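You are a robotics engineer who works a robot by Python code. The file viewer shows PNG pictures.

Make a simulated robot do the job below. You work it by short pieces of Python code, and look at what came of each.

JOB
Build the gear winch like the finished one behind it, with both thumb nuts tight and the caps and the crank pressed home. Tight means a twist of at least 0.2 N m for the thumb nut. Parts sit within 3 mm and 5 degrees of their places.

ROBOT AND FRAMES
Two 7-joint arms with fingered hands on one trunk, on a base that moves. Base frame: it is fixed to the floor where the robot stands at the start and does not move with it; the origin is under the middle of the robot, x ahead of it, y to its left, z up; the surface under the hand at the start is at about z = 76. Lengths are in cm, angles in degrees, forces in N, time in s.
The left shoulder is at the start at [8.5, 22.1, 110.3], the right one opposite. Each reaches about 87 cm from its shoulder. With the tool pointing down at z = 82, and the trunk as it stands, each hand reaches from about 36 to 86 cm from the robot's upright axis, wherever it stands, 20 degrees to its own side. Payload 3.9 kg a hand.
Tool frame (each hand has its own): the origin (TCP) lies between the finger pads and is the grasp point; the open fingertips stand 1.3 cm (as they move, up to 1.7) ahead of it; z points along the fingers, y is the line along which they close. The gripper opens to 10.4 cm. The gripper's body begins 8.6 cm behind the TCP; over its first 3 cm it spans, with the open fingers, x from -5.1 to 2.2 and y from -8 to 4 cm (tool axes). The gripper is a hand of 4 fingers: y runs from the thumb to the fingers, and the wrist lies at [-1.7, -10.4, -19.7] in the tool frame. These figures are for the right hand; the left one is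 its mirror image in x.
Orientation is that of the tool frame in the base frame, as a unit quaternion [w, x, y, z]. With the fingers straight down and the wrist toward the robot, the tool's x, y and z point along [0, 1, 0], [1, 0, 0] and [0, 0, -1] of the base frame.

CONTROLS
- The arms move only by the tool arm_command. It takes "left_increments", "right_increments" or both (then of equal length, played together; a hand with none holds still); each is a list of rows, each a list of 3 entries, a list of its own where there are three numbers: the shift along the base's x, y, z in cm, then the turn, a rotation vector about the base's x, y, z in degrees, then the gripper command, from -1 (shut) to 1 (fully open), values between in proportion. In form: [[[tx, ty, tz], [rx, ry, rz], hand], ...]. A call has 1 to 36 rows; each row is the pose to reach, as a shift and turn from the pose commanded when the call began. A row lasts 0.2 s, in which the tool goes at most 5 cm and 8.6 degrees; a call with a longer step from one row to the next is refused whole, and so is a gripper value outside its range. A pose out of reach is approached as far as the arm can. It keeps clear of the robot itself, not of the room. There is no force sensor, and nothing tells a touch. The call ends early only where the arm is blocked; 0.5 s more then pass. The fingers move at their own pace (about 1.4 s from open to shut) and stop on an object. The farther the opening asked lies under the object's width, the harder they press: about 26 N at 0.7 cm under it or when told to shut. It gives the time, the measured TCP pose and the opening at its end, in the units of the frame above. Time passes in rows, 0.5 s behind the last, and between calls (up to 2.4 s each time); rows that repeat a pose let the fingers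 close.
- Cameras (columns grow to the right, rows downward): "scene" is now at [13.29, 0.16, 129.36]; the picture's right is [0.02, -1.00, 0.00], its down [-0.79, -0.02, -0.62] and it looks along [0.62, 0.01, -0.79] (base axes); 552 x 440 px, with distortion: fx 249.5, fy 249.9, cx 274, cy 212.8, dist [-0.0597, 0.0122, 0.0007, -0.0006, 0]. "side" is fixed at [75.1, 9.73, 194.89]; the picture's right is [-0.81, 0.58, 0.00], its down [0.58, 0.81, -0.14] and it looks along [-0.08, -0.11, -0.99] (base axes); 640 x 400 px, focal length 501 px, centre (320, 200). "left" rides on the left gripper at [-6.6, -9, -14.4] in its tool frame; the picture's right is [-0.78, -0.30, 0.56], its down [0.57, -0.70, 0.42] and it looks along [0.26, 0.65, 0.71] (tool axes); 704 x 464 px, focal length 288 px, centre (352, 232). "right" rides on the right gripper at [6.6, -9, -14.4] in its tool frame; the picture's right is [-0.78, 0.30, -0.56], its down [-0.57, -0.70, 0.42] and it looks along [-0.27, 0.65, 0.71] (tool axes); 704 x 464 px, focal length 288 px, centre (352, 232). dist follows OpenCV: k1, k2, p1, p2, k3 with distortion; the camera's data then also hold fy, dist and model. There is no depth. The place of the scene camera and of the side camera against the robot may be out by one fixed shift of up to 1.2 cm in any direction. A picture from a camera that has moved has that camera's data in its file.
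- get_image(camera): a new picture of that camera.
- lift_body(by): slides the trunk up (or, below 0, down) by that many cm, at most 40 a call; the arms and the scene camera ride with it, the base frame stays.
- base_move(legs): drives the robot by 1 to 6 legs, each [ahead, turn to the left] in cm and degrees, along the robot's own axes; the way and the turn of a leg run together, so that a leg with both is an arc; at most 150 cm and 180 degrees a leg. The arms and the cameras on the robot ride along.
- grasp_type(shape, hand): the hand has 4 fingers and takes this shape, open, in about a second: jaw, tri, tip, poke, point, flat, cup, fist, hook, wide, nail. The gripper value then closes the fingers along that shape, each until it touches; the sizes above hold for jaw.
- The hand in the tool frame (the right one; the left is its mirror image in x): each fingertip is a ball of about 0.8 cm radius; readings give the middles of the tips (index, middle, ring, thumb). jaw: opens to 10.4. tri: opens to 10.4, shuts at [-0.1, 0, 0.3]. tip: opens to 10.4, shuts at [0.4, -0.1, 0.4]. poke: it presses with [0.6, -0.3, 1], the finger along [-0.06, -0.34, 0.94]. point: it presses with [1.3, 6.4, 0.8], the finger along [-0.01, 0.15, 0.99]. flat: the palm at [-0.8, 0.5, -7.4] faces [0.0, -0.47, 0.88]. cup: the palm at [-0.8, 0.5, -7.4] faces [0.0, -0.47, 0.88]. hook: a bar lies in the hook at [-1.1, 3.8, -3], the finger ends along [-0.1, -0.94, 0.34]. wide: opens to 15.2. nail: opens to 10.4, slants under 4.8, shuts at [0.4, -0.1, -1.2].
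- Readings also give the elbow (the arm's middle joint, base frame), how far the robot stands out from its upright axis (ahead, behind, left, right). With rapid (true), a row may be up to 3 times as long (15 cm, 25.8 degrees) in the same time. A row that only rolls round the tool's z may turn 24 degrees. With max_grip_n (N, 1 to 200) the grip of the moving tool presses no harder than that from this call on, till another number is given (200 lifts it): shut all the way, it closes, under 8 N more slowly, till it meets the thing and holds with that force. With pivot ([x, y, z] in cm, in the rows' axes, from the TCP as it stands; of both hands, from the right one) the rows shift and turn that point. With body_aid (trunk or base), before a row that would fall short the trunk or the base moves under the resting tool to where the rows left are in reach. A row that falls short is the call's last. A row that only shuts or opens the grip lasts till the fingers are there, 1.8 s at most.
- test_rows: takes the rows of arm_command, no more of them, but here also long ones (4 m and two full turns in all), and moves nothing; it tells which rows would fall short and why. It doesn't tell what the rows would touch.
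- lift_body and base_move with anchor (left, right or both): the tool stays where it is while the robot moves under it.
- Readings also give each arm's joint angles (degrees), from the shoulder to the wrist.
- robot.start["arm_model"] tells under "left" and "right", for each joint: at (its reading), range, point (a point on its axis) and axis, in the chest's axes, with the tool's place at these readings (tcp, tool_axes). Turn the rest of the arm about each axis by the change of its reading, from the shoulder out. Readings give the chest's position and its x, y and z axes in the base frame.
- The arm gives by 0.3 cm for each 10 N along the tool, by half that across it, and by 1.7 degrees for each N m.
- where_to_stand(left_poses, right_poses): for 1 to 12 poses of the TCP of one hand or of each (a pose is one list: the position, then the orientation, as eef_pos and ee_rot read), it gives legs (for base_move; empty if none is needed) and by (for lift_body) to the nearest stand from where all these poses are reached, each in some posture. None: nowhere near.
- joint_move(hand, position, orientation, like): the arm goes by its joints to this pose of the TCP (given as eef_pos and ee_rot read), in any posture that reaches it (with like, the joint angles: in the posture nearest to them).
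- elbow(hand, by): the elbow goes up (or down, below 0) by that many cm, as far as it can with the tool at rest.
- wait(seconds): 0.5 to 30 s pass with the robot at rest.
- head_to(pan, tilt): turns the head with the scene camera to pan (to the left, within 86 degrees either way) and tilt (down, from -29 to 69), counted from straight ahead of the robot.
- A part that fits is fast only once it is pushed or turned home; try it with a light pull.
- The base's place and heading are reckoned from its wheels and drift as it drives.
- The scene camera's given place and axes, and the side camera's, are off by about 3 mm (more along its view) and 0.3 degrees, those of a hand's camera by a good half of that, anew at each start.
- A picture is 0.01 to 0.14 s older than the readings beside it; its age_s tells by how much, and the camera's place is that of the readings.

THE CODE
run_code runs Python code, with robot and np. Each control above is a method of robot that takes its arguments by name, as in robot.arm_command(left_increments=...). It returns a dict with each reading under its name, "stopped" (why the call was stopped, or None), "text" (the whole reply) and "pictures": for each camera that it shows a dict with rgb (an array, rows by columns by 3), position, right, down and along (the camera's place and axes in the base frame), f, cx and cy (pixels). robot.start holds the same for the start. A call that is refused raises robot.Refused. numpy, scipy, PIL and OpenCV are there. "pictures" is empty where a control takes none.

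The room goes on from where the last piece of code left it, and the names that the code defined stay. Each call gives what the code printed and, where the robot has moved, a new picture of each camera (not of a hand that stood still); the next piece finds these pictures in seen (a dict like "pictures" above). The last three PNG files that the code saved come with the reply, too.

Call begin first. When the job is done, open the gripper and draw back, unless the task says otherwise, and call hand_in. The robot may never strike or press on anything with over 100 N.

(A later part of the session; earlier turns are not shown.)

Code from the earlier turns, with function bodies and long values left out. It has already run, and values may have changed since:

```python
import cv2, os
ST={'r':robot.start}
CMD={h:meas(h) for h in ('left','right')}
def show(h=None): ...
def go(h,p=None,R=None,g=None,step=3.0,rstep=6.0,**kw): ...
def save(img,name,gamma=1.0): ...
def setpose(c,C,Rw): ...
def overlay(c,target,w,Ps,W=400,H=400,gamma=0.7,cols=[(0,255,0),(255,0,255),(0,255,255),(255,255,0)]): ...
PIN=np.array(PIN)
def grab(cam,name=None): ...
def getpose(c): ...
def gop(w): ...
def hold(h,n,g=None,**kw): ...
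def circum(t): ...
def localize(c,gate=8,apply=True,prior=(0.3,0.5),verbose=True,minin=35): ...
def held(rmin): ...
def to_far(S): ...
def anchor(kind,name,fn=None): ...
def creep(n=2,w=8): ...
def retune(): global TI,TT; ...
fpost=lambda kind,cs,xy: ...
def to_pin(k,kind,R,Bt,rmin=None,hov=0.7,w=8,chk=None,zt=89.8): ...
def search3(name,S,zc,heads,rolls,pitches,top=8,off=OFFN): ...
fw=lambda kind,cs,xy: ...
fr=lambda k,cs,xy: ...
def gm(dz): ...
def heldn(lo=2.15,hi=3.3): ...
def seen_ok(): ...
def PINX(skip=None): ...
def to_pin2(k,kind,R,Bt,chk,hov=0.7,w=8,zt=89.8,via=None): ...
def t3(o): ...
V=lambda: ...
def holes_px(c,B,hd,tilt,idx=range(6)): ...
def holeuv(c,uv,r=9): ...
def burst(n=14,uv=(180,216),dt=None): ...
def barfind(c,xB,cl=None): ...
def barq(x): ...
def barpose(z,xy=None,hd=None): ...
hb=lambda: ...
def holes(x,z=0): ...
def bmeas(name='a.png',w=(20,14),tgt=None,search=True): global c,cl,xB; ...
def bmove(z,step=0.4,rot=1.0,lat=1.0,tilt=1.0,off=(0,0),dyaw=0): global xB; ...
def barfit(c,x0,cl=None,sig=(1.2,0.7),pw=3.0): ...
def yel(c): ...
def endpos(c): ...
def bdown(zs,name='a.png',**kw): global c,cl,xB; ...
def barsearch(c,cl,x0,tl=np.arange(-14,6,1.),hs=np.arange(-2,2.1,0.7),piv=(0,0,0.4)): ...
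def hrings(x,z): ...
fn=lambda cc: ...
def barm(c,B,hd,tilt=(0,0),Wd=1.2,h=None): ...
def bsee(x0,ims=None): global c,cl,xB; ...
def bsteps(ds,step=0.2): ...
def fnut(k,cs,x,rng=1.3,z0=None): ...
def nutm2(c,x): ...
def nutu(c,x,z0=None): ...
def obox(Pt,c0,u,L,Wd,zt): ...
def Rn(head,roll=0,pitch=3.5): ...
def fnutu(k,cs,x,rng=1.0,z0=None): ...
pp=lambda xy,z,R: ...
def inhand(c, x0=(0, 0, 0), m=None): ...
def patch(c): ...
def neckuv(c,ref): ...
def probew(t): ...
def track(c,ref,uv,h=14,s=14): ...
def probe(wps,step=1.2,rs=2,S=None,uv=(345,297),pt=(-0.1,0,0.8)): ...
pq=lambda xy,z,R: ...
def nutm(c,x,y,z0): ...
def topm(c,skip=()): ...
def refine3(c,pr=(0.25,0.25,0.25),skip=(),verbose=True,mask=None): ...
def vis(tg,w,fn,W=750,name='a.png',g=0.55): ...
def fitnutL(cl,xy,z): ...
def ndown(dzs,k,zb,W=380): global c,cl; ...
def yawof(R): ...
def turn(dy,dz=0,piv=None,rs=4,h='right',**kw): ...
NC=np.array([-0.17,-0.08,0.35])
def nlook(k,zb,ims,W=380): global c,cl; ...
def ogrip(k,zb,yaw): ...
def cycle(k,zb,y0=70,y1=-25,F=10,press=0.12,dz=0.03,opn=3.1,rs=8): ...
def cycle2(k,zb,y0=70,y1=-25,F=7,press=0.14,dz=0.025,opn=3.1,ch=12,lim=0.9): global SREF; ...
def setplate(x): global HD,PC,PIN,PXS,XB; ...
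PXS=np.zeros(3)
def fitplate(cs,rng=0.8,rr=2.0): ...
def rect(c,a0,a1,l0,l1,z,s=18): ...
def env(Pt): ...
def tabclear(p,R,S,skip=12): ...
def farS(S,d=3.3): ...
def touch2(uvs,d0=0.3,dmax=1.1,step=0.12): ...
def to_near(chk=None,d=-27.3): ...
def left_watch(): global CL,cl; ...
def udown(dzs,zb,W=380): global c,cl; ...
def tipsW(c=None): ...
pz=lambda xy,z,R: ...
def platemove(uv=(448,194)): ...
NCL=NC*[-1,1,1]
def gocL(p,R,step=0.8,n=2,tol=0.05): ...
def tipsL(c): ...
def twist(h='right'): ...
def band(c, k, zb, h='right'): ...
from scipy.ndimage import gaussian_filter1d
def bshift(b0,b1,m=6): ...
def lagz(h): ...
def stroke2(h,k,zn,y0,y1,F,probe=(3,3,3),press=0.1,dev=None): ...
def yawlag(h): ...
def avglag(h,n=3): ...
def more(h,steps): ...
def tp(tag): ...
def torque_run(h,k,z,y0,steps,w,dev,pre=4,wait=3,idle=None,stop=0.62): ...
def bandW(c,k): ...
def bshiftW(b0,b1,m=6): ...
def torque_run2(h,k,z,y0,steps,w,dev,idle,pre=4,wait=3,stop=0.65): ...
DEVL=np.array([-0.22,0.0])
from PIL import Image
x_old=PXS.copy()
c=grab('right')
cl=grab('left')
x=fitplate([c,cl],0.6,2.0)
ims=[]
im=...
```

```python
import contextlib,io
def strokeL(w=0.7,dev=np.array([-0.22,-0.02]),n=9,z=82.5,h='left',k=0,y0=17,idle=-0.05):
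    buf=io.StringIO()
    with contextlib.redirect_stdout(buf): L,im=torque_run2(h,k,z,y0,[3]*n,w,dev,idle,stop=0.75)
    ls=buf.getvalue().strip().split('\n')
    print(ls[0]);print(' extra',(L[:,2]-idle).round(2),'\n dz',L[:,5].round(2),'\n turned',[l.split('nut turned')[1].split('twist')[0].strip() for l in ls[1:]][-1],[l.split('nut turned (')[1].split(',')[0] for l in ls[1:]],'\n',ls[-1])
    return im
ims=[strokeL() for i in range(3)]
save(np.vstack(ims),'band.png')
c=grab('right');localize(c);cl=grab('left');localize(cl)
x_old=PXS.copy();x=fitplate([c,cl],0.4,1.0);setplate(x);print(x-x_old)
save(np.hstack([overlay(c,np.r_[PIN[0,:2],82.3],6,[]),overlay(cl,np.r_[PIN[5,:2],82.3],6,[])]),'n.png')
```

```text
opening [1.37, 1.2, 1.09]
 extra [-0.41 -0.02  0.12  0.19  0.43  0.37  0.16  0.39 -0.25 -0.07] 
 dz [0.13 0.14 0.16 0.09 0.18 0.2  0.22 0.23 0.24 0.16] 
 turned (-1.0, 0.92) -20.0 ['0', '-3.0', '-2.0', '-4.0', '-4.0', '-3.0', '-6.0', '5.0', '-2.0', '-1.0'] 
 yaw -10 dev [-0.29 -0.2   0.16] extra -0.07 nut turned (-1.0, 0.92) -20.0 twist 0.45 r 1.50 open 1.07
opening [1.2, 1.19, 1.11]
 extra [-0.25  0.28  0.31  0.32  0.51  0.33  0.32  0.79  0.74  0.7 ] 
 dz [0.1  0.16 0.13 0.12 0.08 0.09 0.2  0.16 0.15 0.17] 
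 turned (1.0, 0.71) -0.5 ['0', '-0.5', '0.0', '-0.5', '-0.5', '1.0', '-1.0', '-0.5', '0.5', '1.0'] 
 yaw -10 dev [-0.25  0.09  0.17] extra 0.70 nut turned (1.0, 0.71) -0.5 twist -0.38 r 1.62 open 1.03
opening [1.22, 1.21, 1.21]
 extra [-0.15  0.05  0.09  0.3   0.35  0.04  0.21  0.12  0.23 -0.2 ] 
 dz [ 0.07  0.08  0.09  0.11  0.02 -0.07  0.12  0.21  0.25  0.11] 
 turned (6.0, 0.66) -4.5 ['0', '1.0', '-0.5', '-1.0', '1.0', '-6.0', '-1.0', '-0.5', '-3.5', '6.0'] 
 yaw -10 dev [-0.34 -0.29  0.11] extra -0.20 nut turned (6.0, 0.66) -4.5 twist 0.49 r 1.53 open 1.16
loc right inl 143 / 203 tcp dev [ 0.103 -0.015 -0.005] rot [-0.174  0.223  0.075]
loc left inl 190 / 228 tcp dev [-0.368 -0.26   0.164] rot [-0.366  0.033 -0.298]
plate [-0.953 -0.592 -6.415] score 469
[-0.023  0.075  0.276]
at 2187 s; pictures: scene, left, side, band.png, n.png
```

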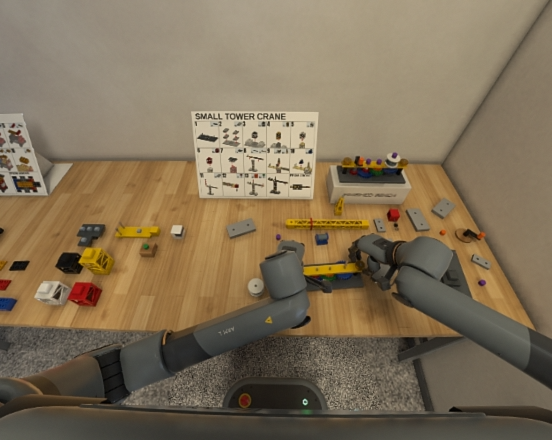

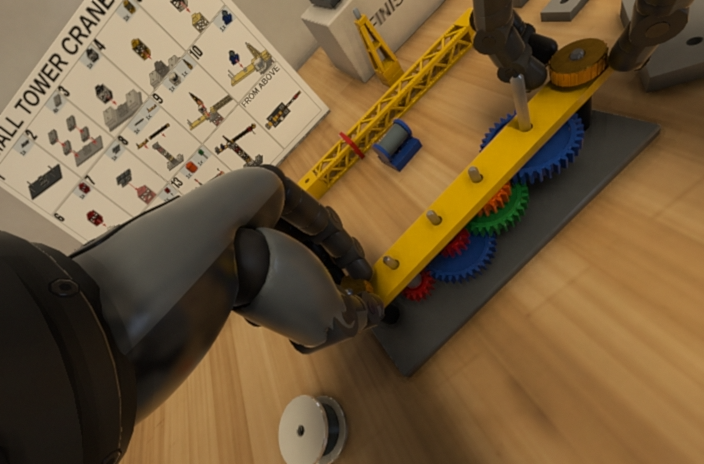

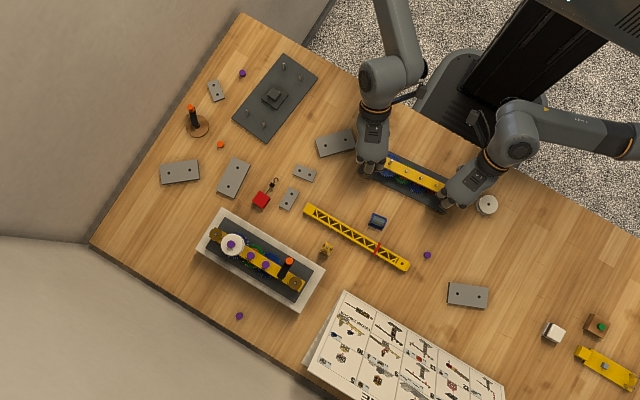

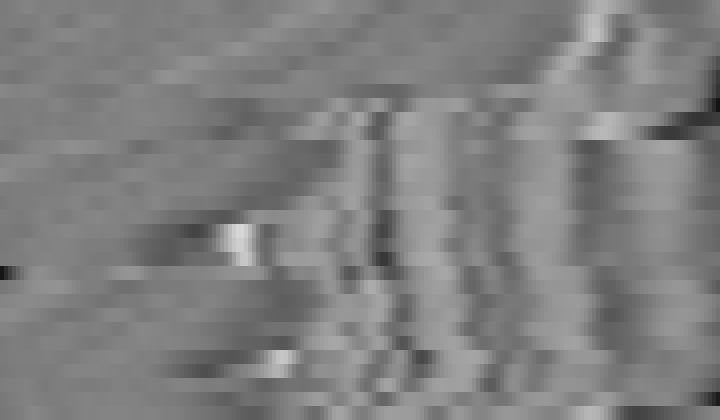

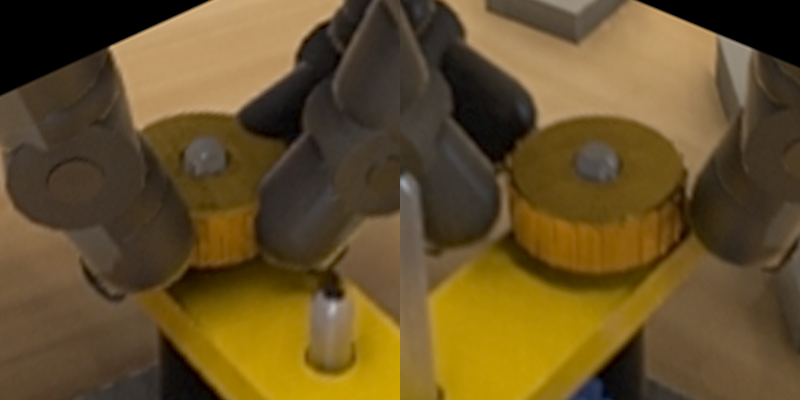

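```python
def openband(h='left',k=0,yaw=8):
    oh='right' if h=='left' else 'left';nc=NC if h=='right' else NCL
    hold(h,1,gop(3.6));hold(h,2);turn(yaw-yawof(CMD[h][1]),piv=nc,rs=8,h=h)
    c=grab('right');localize(c,verbose=False);cl=grab('left');localize(cl,verbose=False)
    with contextlib.redirect_stdout(io.StringIO()): x=fitplate([c,cl],0.2,1.0)
    setplate(x);co=c if oh=='right' else cl
    print('plate',x.round(2))
    return overlay(co,np.r_[PIN[k,:2],82.5],3.6,[],400,300),bandW(co,k)
O=[openband()];ims=[]
for i in range(2):
    ims.append(strokeL(dev=np.array([-0.22,0.0])));O.append(openband())
    print('shift',bshiftW(O[-2][1],O[-1][1],20))
save(np.vstack(ims),'band.png');save(np.hstack([o[0] for o in O]),'n.png')
BW=np.array([o[1] for o in O]);save(cv2.resize(np.clip((BW-gaussian_filter1d(BW,10,axis=1))*6+128,0,255).astype(np.uint8),None,fx=4,fy=30,interpolation=cv2.INTER_NEAREST),'b2.png')
```

```text
plate [-0.95 -0.59 -6.33]
opening [1.39, 1.39, 1.39]
 extra [-0.08 -0.07  0.56  0.4   0.61  0.3   0.53  0.64  0.28  0.14] 
 dz [0.11 0.1  0.1  0.08 0.01 0.06 0.09 0.13 0.21 0.04] 
 turned (0.0, 0.88) -5.0 ['0', '1.0', '-1.0', '-0.5', '1.5', '0.0', '-2.0', '0.0', '-4.0', '0.0'] 
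 yaw -10 dev [-0.29 -0.16  0.04] extra 0.14 nut turned (0.0, 0.88) -5.0 twist 0.41 r 1.44 open 1.06
plate [-0.95 -0.59 -6.45]
shift (-0.5, 0.5)
opening [1.15, 0.93, 0.93]
 extra [-0.63] 
 dz [0.12] 
 turned (0, 1) 0 ['0'] 
 yaw 17 dev [-0.17 -0.51  0.12] extra -0.63 nut turned (0, 1) 0 twist 0.69 r 1.34 open 0.93
plate [-0.98 -0.29 -6.83]
shift (7.0, 0.71)
at 2215 s; pictures: scene, left, side, band.png, n.png, b2.png
```

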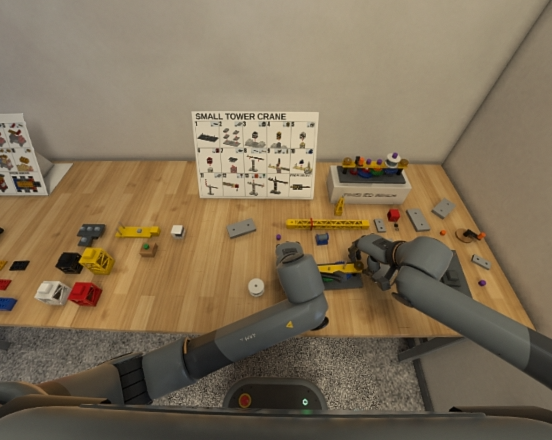

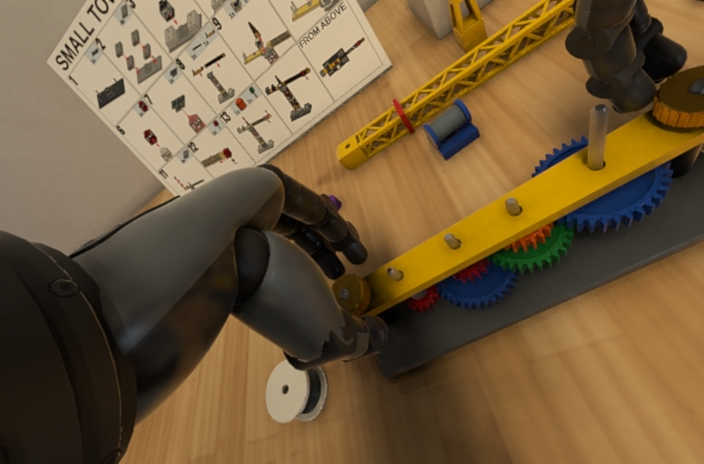

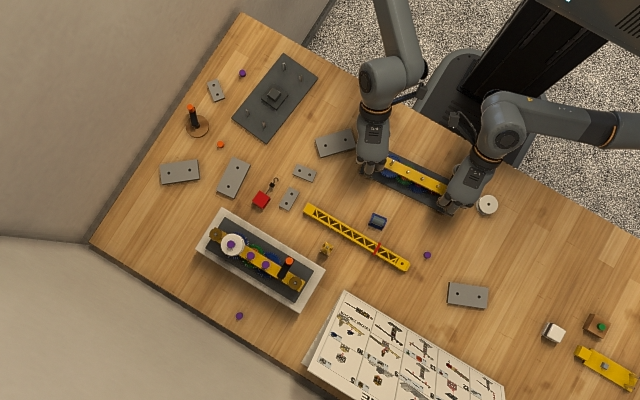

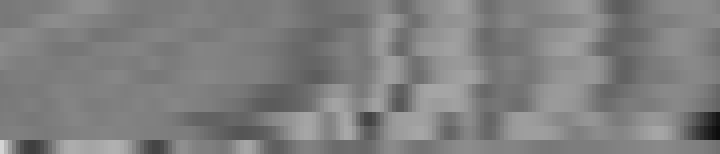

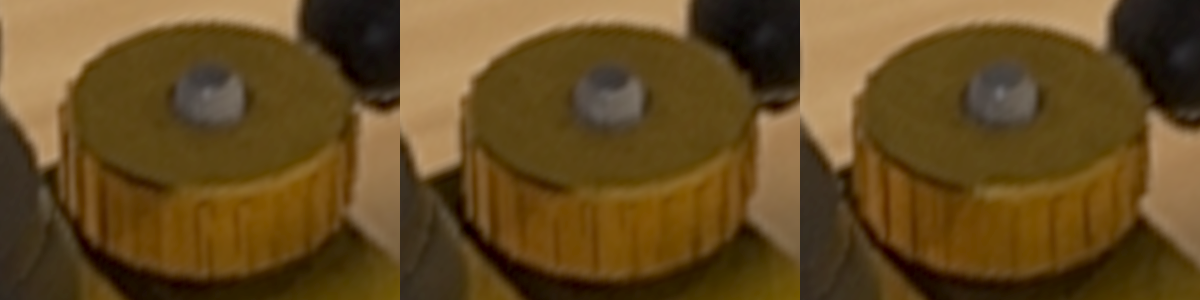

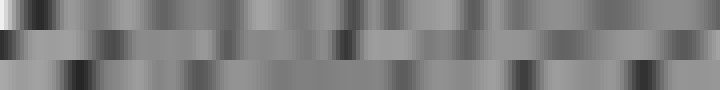

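```python
def torque_run3(h,k,z,y0,n,w,dev,idle,pre=4,stop=0.55,twlim=0.36):
    nc=NC if h=='right' else NCL;R=CMD[h][1];oh='left' if h=='right' else 'right'
    hold(h,1,gop(3.1));hold(h,1);go(h,np.r_[PIN[k,:2]-dev[:2],z]-R.apply(nc),R);turn(y0+pre-yawof(R),piv=nc,rs=8,h=h);turn(-pre,piv=nc,rs=2,h=h)
    hold(h,1,gop(w+0.45),max_grip_n=200);hold(h,2);print('stage1 open',ST['r'][h+'_opening'],'twist',twist(h),'r %.2f'%circum(ST['r'][h+'_fingertips'])[1])
    turn(-2,piv=nc,h=h,rs=2);hold(h,1,gop(w));hold(h,1)
    co=grab(oh);localize(co,verbose=False);Po=getpose(co)
    L=[];BW=[];b=None;hi=0;tot=0
    for i,d in enumerate([0]+[3]*n):
        if d: turn(-d,piv=nc,h=h,rs=3)
        c,e=yawlag(h);L.append(e);co=grab(oh);setpose(co,*Po);b1=bandW(co,k);BW.append(b1);t=ST['r'][h+'_fingertips']
        ex_=e[2]-idle;hi=hi+1 if ex_>stop else 0;s=bshiftW(b,b1) if b is not None else (0,1);tot+=s[0]
        print('yaw %.0f'%yawof(CMD[h][1]),'dev',e[3:].round(2),'extra %.2f'%ex_,'nut turned',s,tot,'twist',twist(h),'r %.2f'%circum(t)[1],'open',ST['r'][h+'_opening'])
        if hi>=2 or circum(t)[1]<1.4 or abs(twist(h))>0.6: break
        b=b1
    BW=np.array(BW);return np.array(L),cv2.resize(np.clip((BW-gaussian_filter1d(BW,10,axis=1))*6+128,0,255).astype(np.uint8),None,fx=4,fy=14,interpolation=cv2.INTER_NEAREST)
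L,im=torque_run3('left',0,82.5,19,9,0.9,np.array([-0.22,-0.06]),-0.05);save(im,'band.png')
```

```text
stage1 open 1.72 twist 0.26 r 1.58
yaw 17 dev [-0.19 -0.48  0.13] extra 0.23 nut turned (0, 1) 0 twist 0.29 r 1.49 open 1.28
yaw 14 dev [-0.17 -0.51  0.13] extra 0.17 nut turned (1.5, 0.9) 1.5 twist 0.41 r 1.44 open 1.11
yaw 11 dev [-0.17 -0.49  0.12] extra 0.11 nut turned (-5.5, 0.65) -4.0 twist 0.25 r 1.49 open 1.09
yaw 8 dev [-0.23 -0.44  0.12] extra 0.10 nut turned (0.5, 0.6) -3.5 twist 0.2 r 1.53 open 1.15
yaw 5 dev [-0.17 -0.46  0.17] extra -0.06 nut turned (-6.0, 0.42) -9.5 twist 0.44 r 1.51 open 0.89
yaw 2 dev [-0.2  -0.42  0.17] extra -0.18 nut turned (-1.5, 0.35) -11.0 twist 0.4 r 1.57 open 1.09
yaw -1 dev [-0.14 -0.36  0.14] extra 0.24 nut turned (-1.5, 0.93) -12.5 twist 0.36 r 1.50 open 1.05
yaw -4 dev [-0.22 -0.34  0.24] extra 0.03 nut turned (0.0, 0.87) -12.5 twist 0.3 r 1.50 open 1.11
yaw -7 dev [-0.24 -0.34  0.2 ] extra 0.20 nut turned (0.5, 0.95) -12.0 twist 0.43 r 1.49 open 0.92
yaw -10 dev [-0.26 -0.27  0.21] extra 0.07 nut turned (1.5, 0.48) -10.5 twist 0.15 r 1.64 open 0.85
at 2229 s; pictures: scene, left, side, band.png
```

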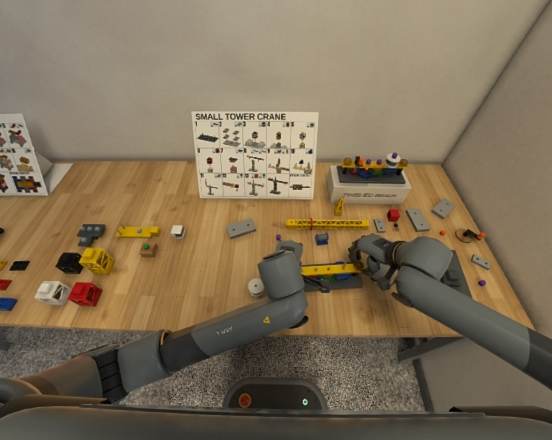

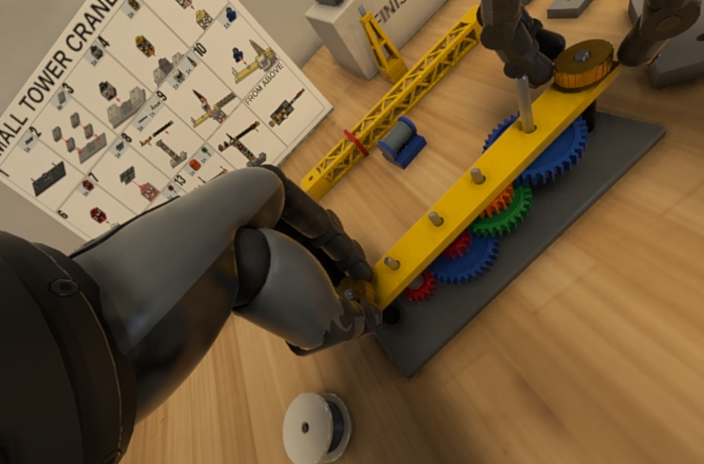

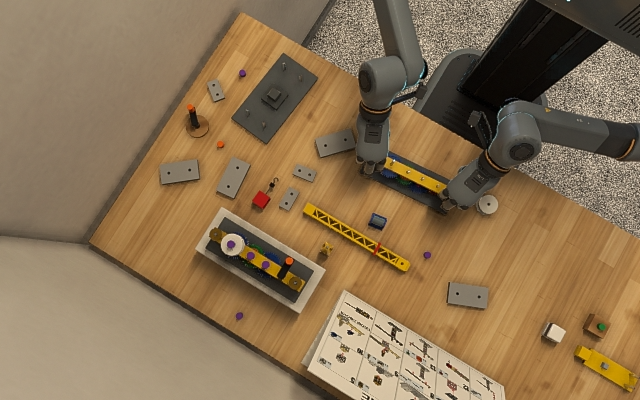

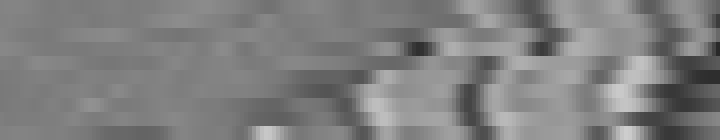

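```python
def center_open(h,k,z,y0,pre=4,off=(0,0)):
    nc=NC if h=='right' else NCL
    hold(h,1,gop(3.3));hold(h,2);turn(y0+pre-yawof(CMD[h][1]),piv=nc,rs=8,h=h);turn(-pre,piv=nc,rs=2,h=h)
    for it in range(2):
        c=grab('right');o1=localize(c,verbose=False);cl=grab('left');o2=localize(cl,verbose=False)
        if it==0:
            with contextlib.redirect_stdout(io.StringIO()): x=fitplate([c,cl],0.4,1.0)
            setplate(x);print('plate',x.round(2))
        o=o1 if h=='right' else o2;cc=c if h=='right' else cl
        dx=refine3(cc,verbose=False)
        ctr=o[0]+dx+o[1].apply(nc);e=np.r_[PIN[k,:2]+off,z]-ctr
        print('dev',(o[0]-CMD[h][0]).round(2),'refine',dx.round(2),'err',e.round(2),'rot',np.degrees((o[1]*CMD[h][1].inv()).as_rotvec()).round(2))
        if np.linalg.norm(e[:2])<0.05: break
        go(h,CMD[h][0]+np.clip(e*[1,1,0],-0.6,0.6),CMD[h][1])
    return e
center_open('left',0,82.6,19)
c=grab('right');localize(c);cl=grab('left');localize(cl)
save(np.hstack([overlay(c,np.r_[PIN[0,:2],82.3],8,[]),overlay(cl,np.r_[PIN[0,:2],82.3],8,[]),overlay(cl,np.r_[PIN[5,:2],82.3],8,[])]),'n.png');show()
```

```text
plate [-1.   -0.19 -7.08]
dev [-0.21 -0.21  0.08] refine [-0.08 -0.01  0.17] err [ 0.09  0.27 -0.15] rot [ 0.14 -0.12 -0.05]
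dev [-0.23 -0.17  0.09] refine [-0.02 -0.04  0.06] err [-0.03 -0.01 -0.05] rot [ 0.01 -0.02 -0.11]
loc right inl 137 / 198 tcp dev [ 0.183  0.058 -0.001] rot [-0.225  0.215  0.142]
loc left inl 119 / 149 tcp dev [-0.221 -0.179  0.081] rot [ 0.039 -0.026 -0.083]
left pos [43.48  -4.154 82.84 ] dev [-0.017 -0.108 -0.01 ] drot [-0.238  0.094 -0.131] open 3.25 elbow [4.49, 27.99, 97.75] j [13.8, 9.5, -63.4, 99.9, -20.6, -94.2, 84.9]
right pos [ 44.757 -23.64   82.93 ] dev [ 0.341 -0.149 -0.028] drot [-0.324  0.162  0.105] open 2.63 elbow [26.9, -40.15, 111.0] j [-3.3, 63.6, -36.9, 123.6, 26.3, -42.8, 30.5]
at 2234 s; pictures: scene, left, side, n.png
```

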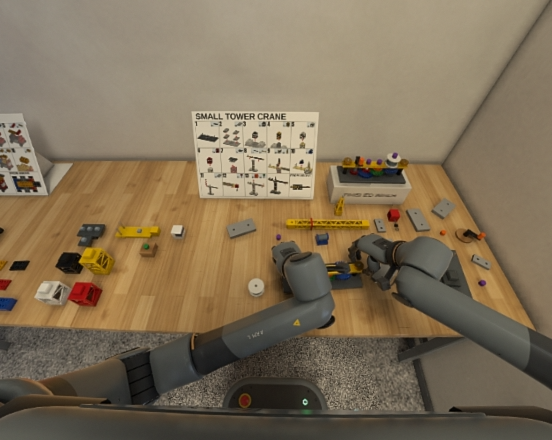

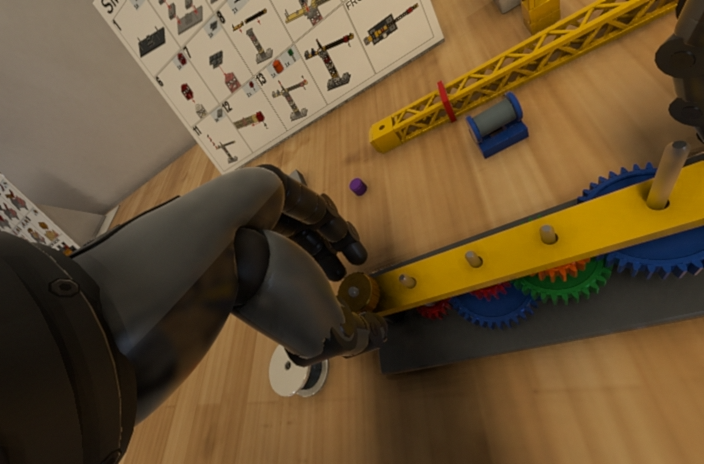

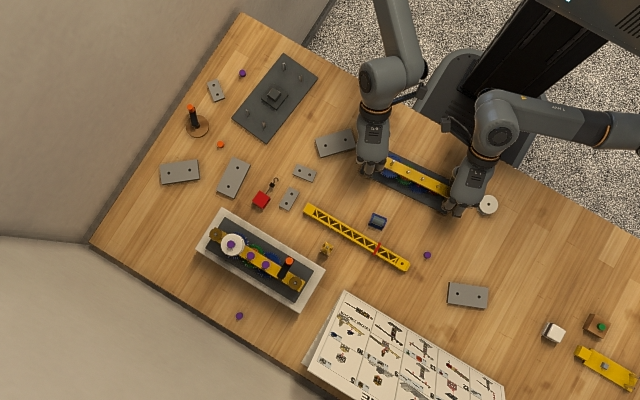

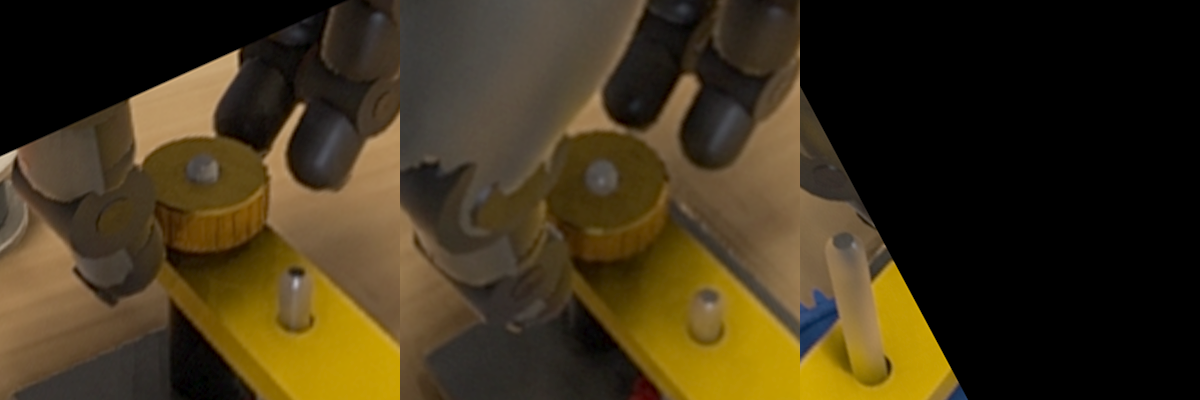

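```python
def tipsinfo(h):
    c,e=yawlag(h);t=np.array(ST['r'][h+'_fingertips']);x,r=circum(t)
    print('open',ST['r'][h+'_opening'],'tips',t[[0,1,3]].round(2).tolist(),'ctr',x.round(2),'r %.2f'%r,'dev',e[3:].round(2),'lag %.2f'%e[2])
    return e
hold('left',1,gop(1.5),max_grip_n=200);hold('left',2);tipsinfo('left')
hold('left',1,gop(1.15));hold('left',2);tipsinfo('left')
```

```text
open 2.02 tips [[-0.81, 1.52, 0.29], [1.18, 1.81, 0.33], [-0.17, -1.86, 0.17]] ctr [0.43 0.  ] r 1.96 dev [-0.3  -0.22 -0.03] lag -0.13
open 1.62 tips [[-0.75, 1.31, 0.28], [1.13, 1.55, 0.26], [-0.12, -1.62, 0.23]] ctr [0.37 0.02] r 1.71 dev [-0.29 -0.29  0.12] lag -0.07
at 2237 s; pictures: scene, left, side
```

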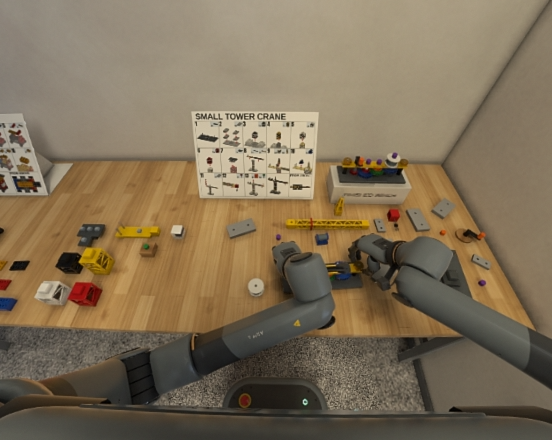

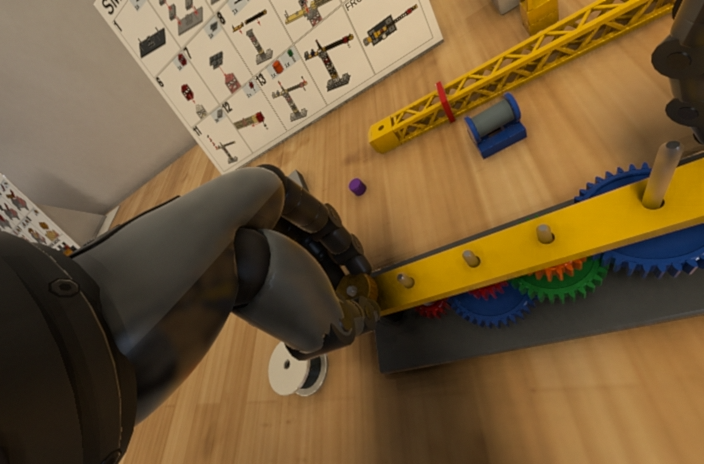

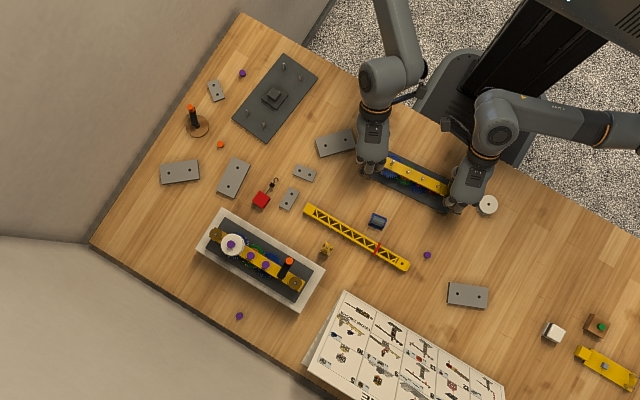

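```python
hold('left',1,gop(2.6));hold('left',1)
p,R=CMD['left'];go('left',p+R.apply([0.3,0,0])*[1,1,0],R)
hold('left',1,gop(1.5));hold('left',2);tipsinfo('left')
hold('left',1,gop(1.15));hold('left',2);tipsinfo('left')
hold('left',1,gop(0.8));hold('left',2);tipsinfo('left')
```

```text
open 1.87 tips [[-0.8, 1.57, 0.38], [1.11, 1.64, 0.4], [0.19, -1.87, 0.18]] ctr [ 0.21 -0.  ] r 1.87 dev [-0.29 -0.13  0.08] lag -0.35
open 1.61 tips [[-0.71, 1.51, 0.48], [1.1, 0.78, -0.02], [-0.19, -1.49, 0.21]] ctr [-0.25  0.04] r 1.54 dev [-0.41  0.07  0.07] lag -0.36
open 1.18 tips [[-0.71, 1.51, 0.48], [1.04, 0.79, 0.13], [-0.18, -1.46, 0.23]] ctr [-0.29  0.05] r 1.52 dev [-0.41  0.05  0.1 ] lag -0.18
at 2245 s; pictures: scene, left, side
```

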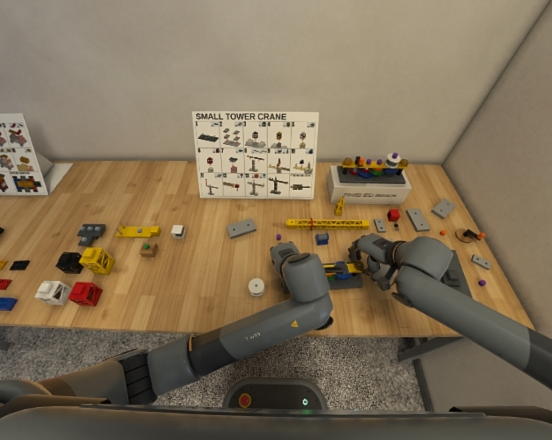

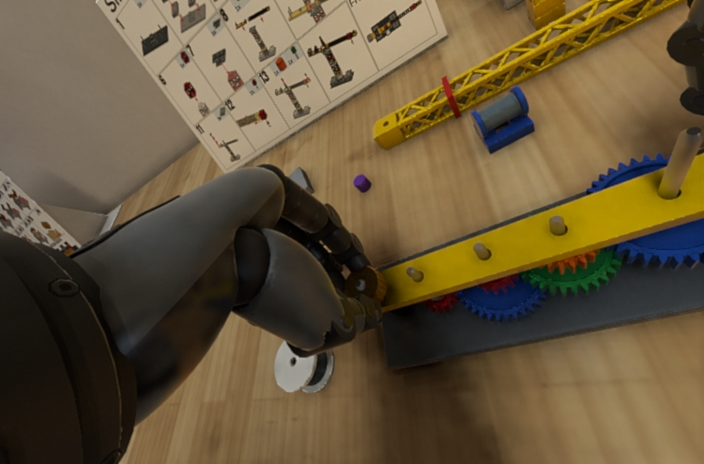

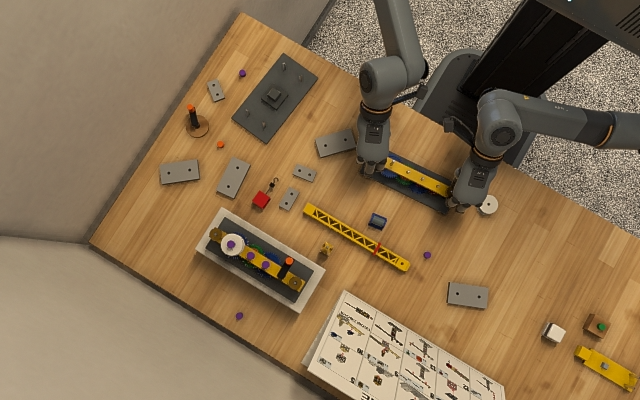

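```python
def turnlog(h,k,n,idle,piv,stop=0.58,d=3):
    oh='left' if h=='right' else 'right'
    co=grab(oh);localize(co,verbose=False);Po=getpose(co)
    L=[];BW=[];b=None;hi=0;tot=0
    for i,dd in enumerate([0]+[d]*n):
        if dd: turn(-dd,piv=piv,h=h,rs=3)
        c,e=yawlag(h);L.append(e);co=grab(oh);setpose(co,*Po);b1=bandW(co,k);BW.append(b1);t=np.array(ST['r'][h+'_fingertips'])
        ex_=e[2]-idle;hi=hi+1 if ex_>stop else 0;s=bshiftW(b,b1) if b is not None else (0,1);tot+=s[0];x,r=circum(t)
        print('yaw %.0f'%yawof(CMD[h][1]),'dev',e[3:].round(2),'extra %.2f'%ex_,'nut',s,tot,'tips',t[[0,1,3],:2].round(2).tolist(),'ctr',x.round(2),'r %.2f'%r)
        if hi>=2 or r<1.38: break
        b=b1
    BW=np.array(BW);return np.array(L),cv2.resize(np.clip((BW-gaussian_filter1d(BW,10,axis=1))*6+128,0,255).astype(np.uint8),None,fx=4,fy=14,interpolation=cv2.INTER_NEAREST)
c=grab('right');localize(c);cl=grab('left');localize(cl);setplate(fitplate([c,cl],0.6,1.0))
L,im=turnlog('left',0,9,-0.08,np.array([-0.2,0.05,0.35]));save(im,'band.png')
```

```text
loc right inl 145 / 204 tcp dev [0.097 0.131 0.063] rot [-0.276  0.173  0.111]
loc left inl 121 / 173 tcp dev [-0.39   0.064  0.095] rot [ 0.207 -0.094 -0.184]
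plate [-0.971 -0.196 -6.949] score 463
yaw 19 dev [-0.39  0.06  0.07] extra -0.10 nut (0, 1) 0 tips [[-0.71, 1.51], [1.04, 0.79], [-0.18, -1.46]] ctr [-0.29  0.05] r 1.52
yaw 16 dev [-0.38  0.08  0.11] extra -0.05 nut (0.5, 0.93) 0.5 tips [[-0.71, 1.51], [1.04, 0.79], [-0.18, -1.46]] ctr [-0.29  0.05] r 1.52
yaw 13 dev [-0.41  0.08  0.12] extra 0.52 nut (-0.5, 0.85) 0.0 tips [[-0.71, 1.51], [1.04, 0.79], [-0.18, -1.46]] ctr [-0.29  0.05] r 1.52
yaw 10 dev [-0.33  0.07  0.02] extra 0.64 nut (0.0, 0.85) 0.0 tips [[-0.71, 1.51], [1.04, 0.79], [-0.29, -1.47]] ctr [-0.29  0.05] r 1.52
yaw 7 dev [-0.4   0.05  0.09] extra 0.36 nut (-0.5, 0.95) -0.5 tips [[-0.71, 1.51], [1.17, 0.84], [-0.21, -1.49]] ctr [-0.17  0.06] r 1.55
yaw 4 dev [-0.35  0.06  0.07] extra 0.24 nut (-1.0, 0.95) -1.5 tips [[-0.71, 1.51], [1.17, 0.84], [-0.21, -1.49]] ctr [-0.17  0.06] r 1.55
yaw 1 dev [-0.33  0.13  0.07] extra 0.54 nut (-0.5, 0.94) -2.0 tips [[-0.71, 1.51], [1.17, 0.84], [0.36, -1.4]] ctr [-0.17  0.06] r 1.55
yaw -2 dev [-0.3   0.17  0.05] extra 0.35 nut (-1.0, 0.96) -3.0 tips [[-0.71, 1.51], [1.17, 0.84], [0.21, -1.47]] ctr [-0.17  0.04] r 1.56
yaw -5 dev [-0.29  0.23  0.07] extra 0.72 nut (0.5, 0.96) -2.5 tips [[-0.71, 1.51], [1.01, 0.66], [0.09, -1.48]] ctr [-0.39 -0.01] r 1.55
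yaw -8 dev [-0.2   0.18  0.04] extra 0.39 nut (0.5, 0.91) -2.0 tips [[-0.71, 1.51], [1.01, 0.66], [-0.02, -1.5]] ctr [-0.39  0.  ] r 1.54
at 2250 s; pictures: scene, left, side, band.png
```

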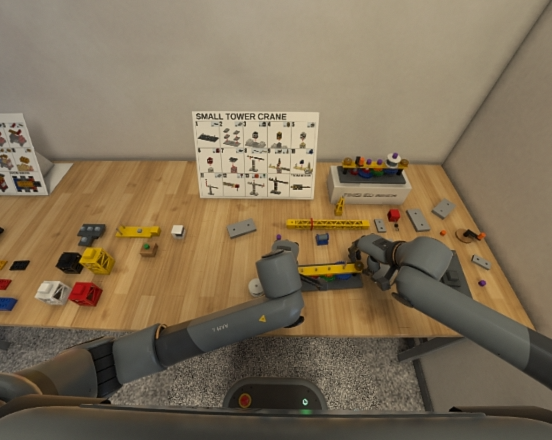

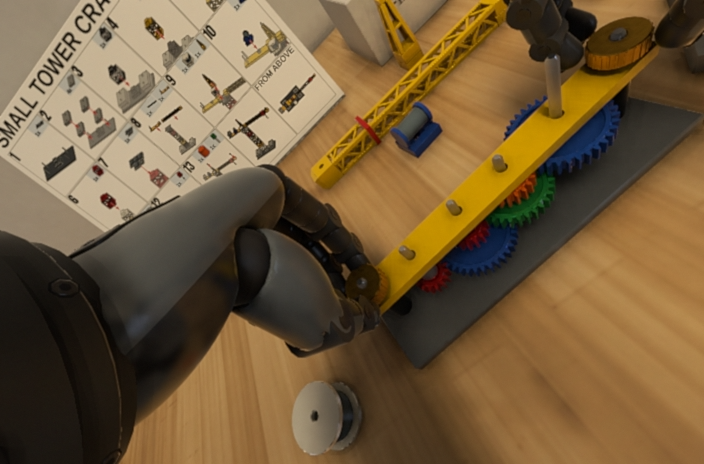

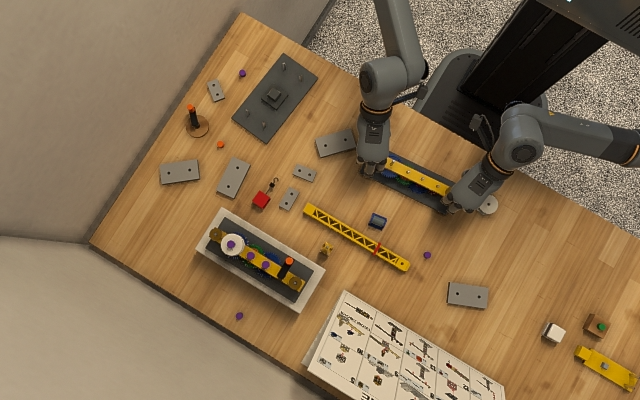

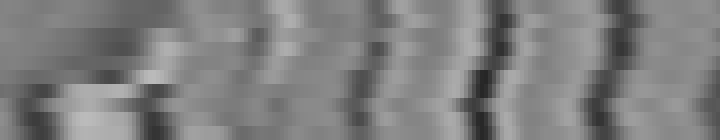

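```python
hold('left',1,gop(3.0));hold('left',2)
# left cage, centred
turn(8-yawof(CMD['left'][1]),piv=NCL,rs=6,h='left')
e=center_open('left',0,82.6,5);hold('left',1,gop(2.6));hold('left',1)
e=center_open('right',5,82.6,25)
hold('right',1,gop(1.5),max_grip_n=200);hold('right',2);tipsinfo('right')
```

```text
plate [-0.99 -0.18 -6.96]
dev [-0.22 -0.17  0.05] refine [-0.09 -0.06  0.21] err [-0.07 -0.35 -0.16] rot [-0.08 -0.02 -0.17]
dev [-0.13 -0.2  -0.21] refine [-0.22 -0.01  0.36] err [ 0.04 -0.02 -0.05] rot [-0.08 -0.2   0.  ]
plate [-0.97 -0.22 -6.9 ]
dev [ 0.1  -0.01 -0.03] refine [-0.05 -0.06  0.11] err [-0.05  0.6  -0.09] rot [ 0.   -0.15  0.17]
dev [ 0.12  0.05 -0.  ] refine [-0.11 -0.07  0.21] err [ 0.04 -0.05 -0.21] rot [-0.02 -0.11  0.17]
open 1.97 tips [[0.82, 1.55, 0.33], [-1.08, 1.62, 0.29], [-0.01, -1.81, 0.17]] ctr [-0.19  0.02] r 1.84 dev [-0.05  0.03 -0.08] lag 0.15
at 2263 s; pictures: scene, right, left, side
```

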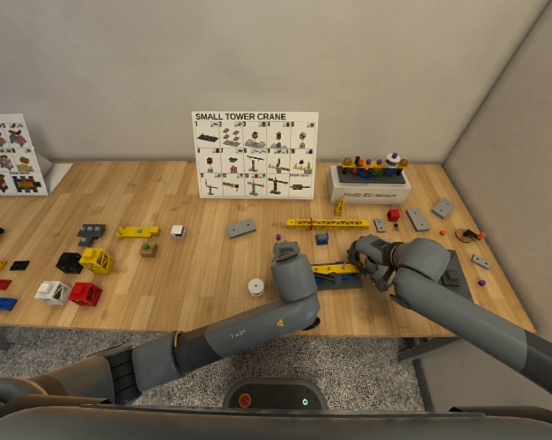

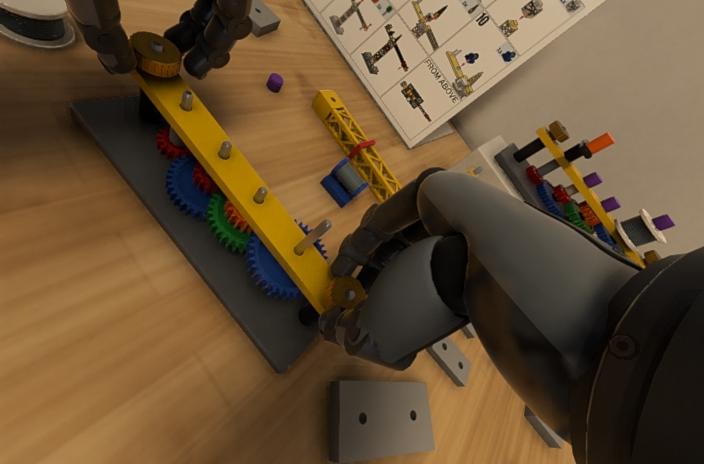

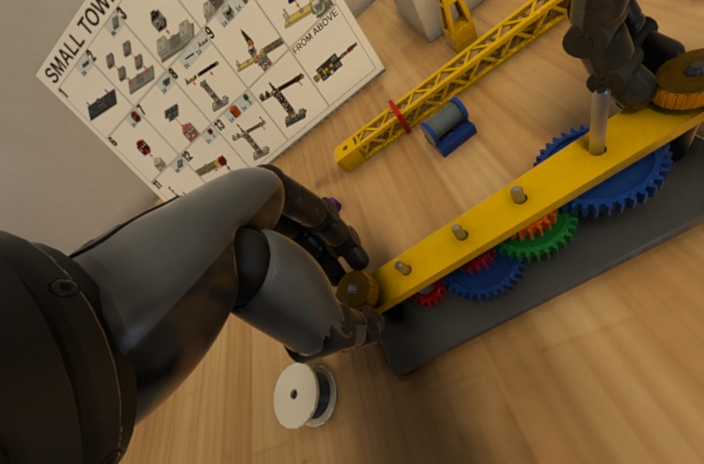

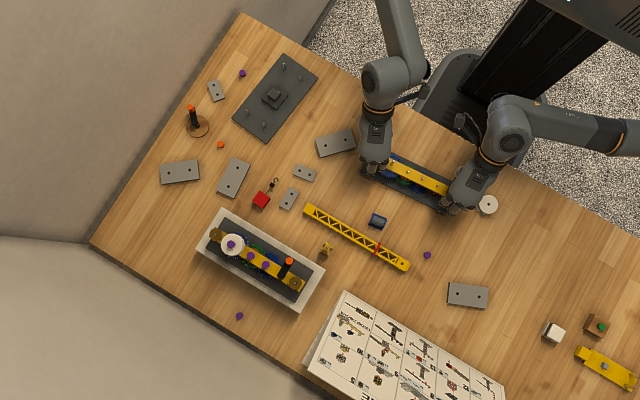

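```python
turn(-7-yawof(CMD['left'][1]),piv=NCL,rs=4,h='left')
hold('right',1,gop(1.15));hold('right',2);tipsinfo('right')
hold('right',1,gop(0.8));hold('right',2);e=tipsinfo('right')
x,r=circum(ST['r']['right_fingertips'])
L,im=turnlog('right',5,9,0.17,np.r_[x,0.35],stop=0.9);save(im,'band.png')
```

```text
open 1.69 tips [[0.82, 1.59, 0.33], [-1.06, 1.61, 0.33], [0.03, -1.88, 0.24]] ctr [-0.14 -0.02] r 1.87 dev [-0.08  0.08 -0.05] lag 0.11
open 1.68 tips [[0.82, 1.59, 0.33], [-1.06, 1.61, 0.33], [0.03, -1.88, 0.24]] ctr [-0.14 -0.02] r 1.87 dev [-0.08  0.08 -0.06] lag 0.10
yaw 25 dev [-0.08  0.09 -0.06] extra -0.08 nut (0, 1) 0 tips [[0.82, 1.59], [-1.06, 1.61], [0.03, -1.88]] ctr [-0.14 -0.02] r 1.87
yaw 22 dev [-0.08  0.07 -0.05] extra 0.71 nut (0.0, 0.97) 0.0 tips [[0.82, 1.59], [-1.06, 1.61], [-0.1, -1.79]] ctr [-0.14  0.04] r 1.83
yaw 19 dev [-0.09  0.09 -0.05] extra 0.25 nut (0.5, 0.94) 0.5 tips [[0.82, 1.59], [-1.06, 1.61], [-0.13, -1.8]] ctr [-0.14  0.03] r 1.83
yaw 16 dev [-0.1   0.13 -0.13] extra 0.18 nut (0.5, 0.96) 1.0 tips [[0.82, 1.59], [-1.06, 1.61], [-0.17, -1.67]] ctr [-0.14  0.1 ] r 1.77
yaw 13 dev [-0.04  0.07 -0.04] extra 0.87 nut (-1.0, 0.93) 0.0 tips [[0.78, 1.45], [-1.06, 1.61], [-0.17, -1.67]] ctr [-0.27  0.06] r 1.74
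yaw 10 dev [-0.06  0.07 -0.07] extra 1.03 nut (0.0, 0.98) 0.0 tips [[0.78, 1.45], [-1.06, 1.61], [-0.17, -1.67]] ctr [-0.27  0.06] r 1.74
yaw 7 dev [-0.02  0.07 -0.08] extra 0.44 nut (0.0, 0.98) 0.0 tips [[0.78, 1.45], [-1.11, 1.51], [-0.34, -1.79]] ctr [-0.21 -0.02] r 1.77
yaw 4 dev [-0.02  0.05 -0.04] extra 0.54 nut (0.0, 0.96) 0.0 tips [[0.78, 1.45], [-1.11, 1.51], [-0.34, -1.79]] ctr [-0.21 -0.02] r 1.77
yaw 1 dev [-0.03  0.03 -0.05] extra 0.81 nut (-1.5, 0.87) -1.5 tips [[0.78, 1.45], [-1.11, 1.51], [-0.11, -1.8]] ctr [-0.21 -0.02] r 1.78
yaw -2 dev [-0.    0.01 -0.06] extra 1.26 nut (-3.5, 0.97) -5.0 tips [[0.78, 1.45], [-1.11, 1.51], [-0.11, -1.8]] ctr [-0.21 -0.02] r 1.78
at 2270 s; pictures: scene, right, left, side, band.png
```

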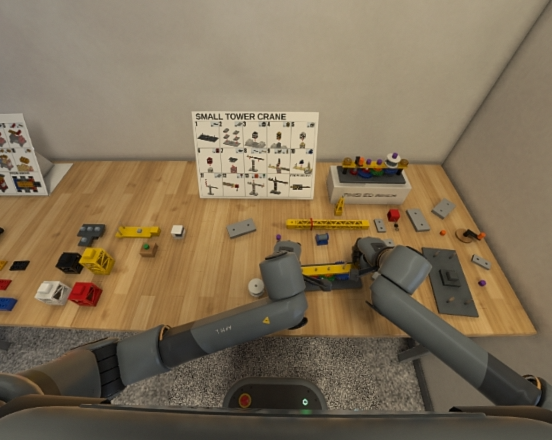

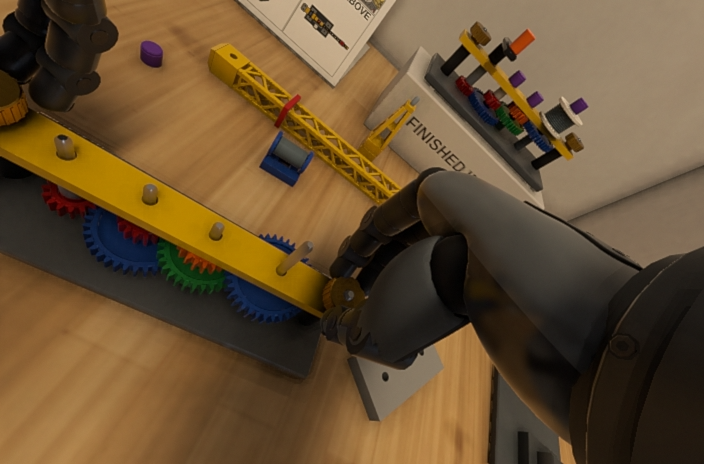

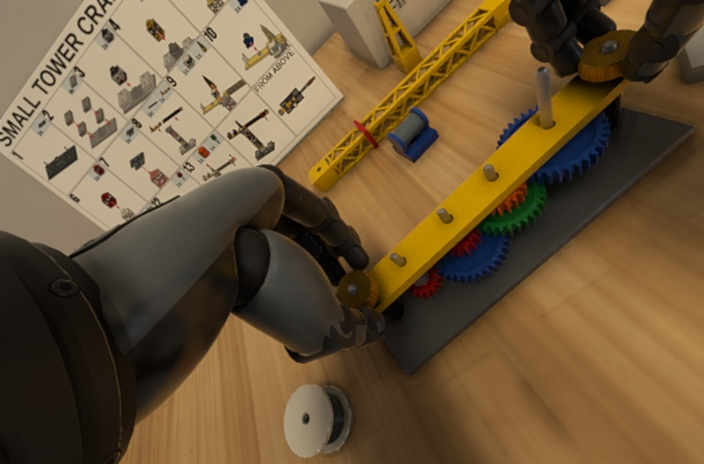

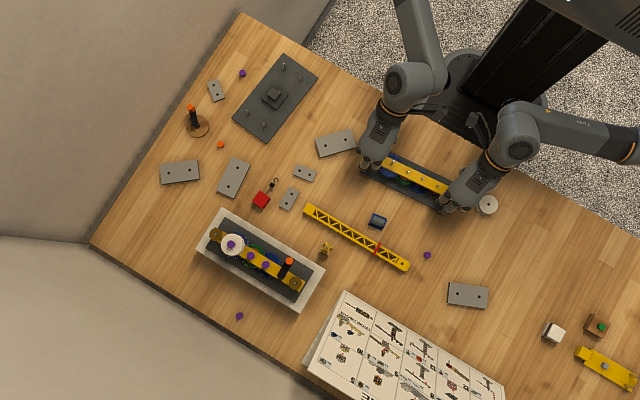

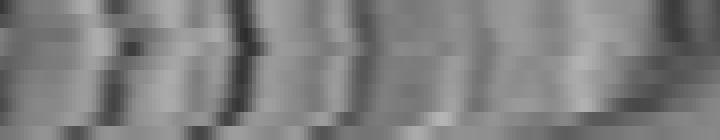

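```python
hold('right',1,gop(3.2));hold('right',2)
e=center_open('right',5,82.6,25);hold('right',1,gop(2.6));hold('right',1)
R19=CMD['left'][1]
e=center_open('left',0,82.6,19,off=np.array([-0.04,0.15]))
hold('left',1,gop(1.5),max_grip_n=200);hold('left',2);tipsinfo('left')
```

```text
plate [-0.95 -0.2  -6.83]
dev [ 0.16 -0.03 -0.04] refine [-0.06 -0.03  0.13] err [-0.03  0.03 -0.1 ] rot [ 0.03 -0.04  0.15]
plate [-0.98 -0.15 -6.95]
dev [-0.2  -0.12 -0.03] refine [-0.02 -0.    0.05] err [-0.11  0.08  0.09] rot [-0.26 -0.02 -0.13]
dev [-0.17 -0.25  0.06] refine [-0.01 -0.    0.06] err [-0.03  0.12 -0.02] rot [-0.31 -0.08 -0.1 ]
open 1.66 tips [[-0.87, 1.43, 0.26], [1.15, 1.24, 0.17], [0.09, -1.42, 0.29]] ctr [0.03 0.15] r 1.57 dev [-0.32 -0.19  0.1 ] lag -0.10
at 2283 s; pictures: scene, right, left, side
```

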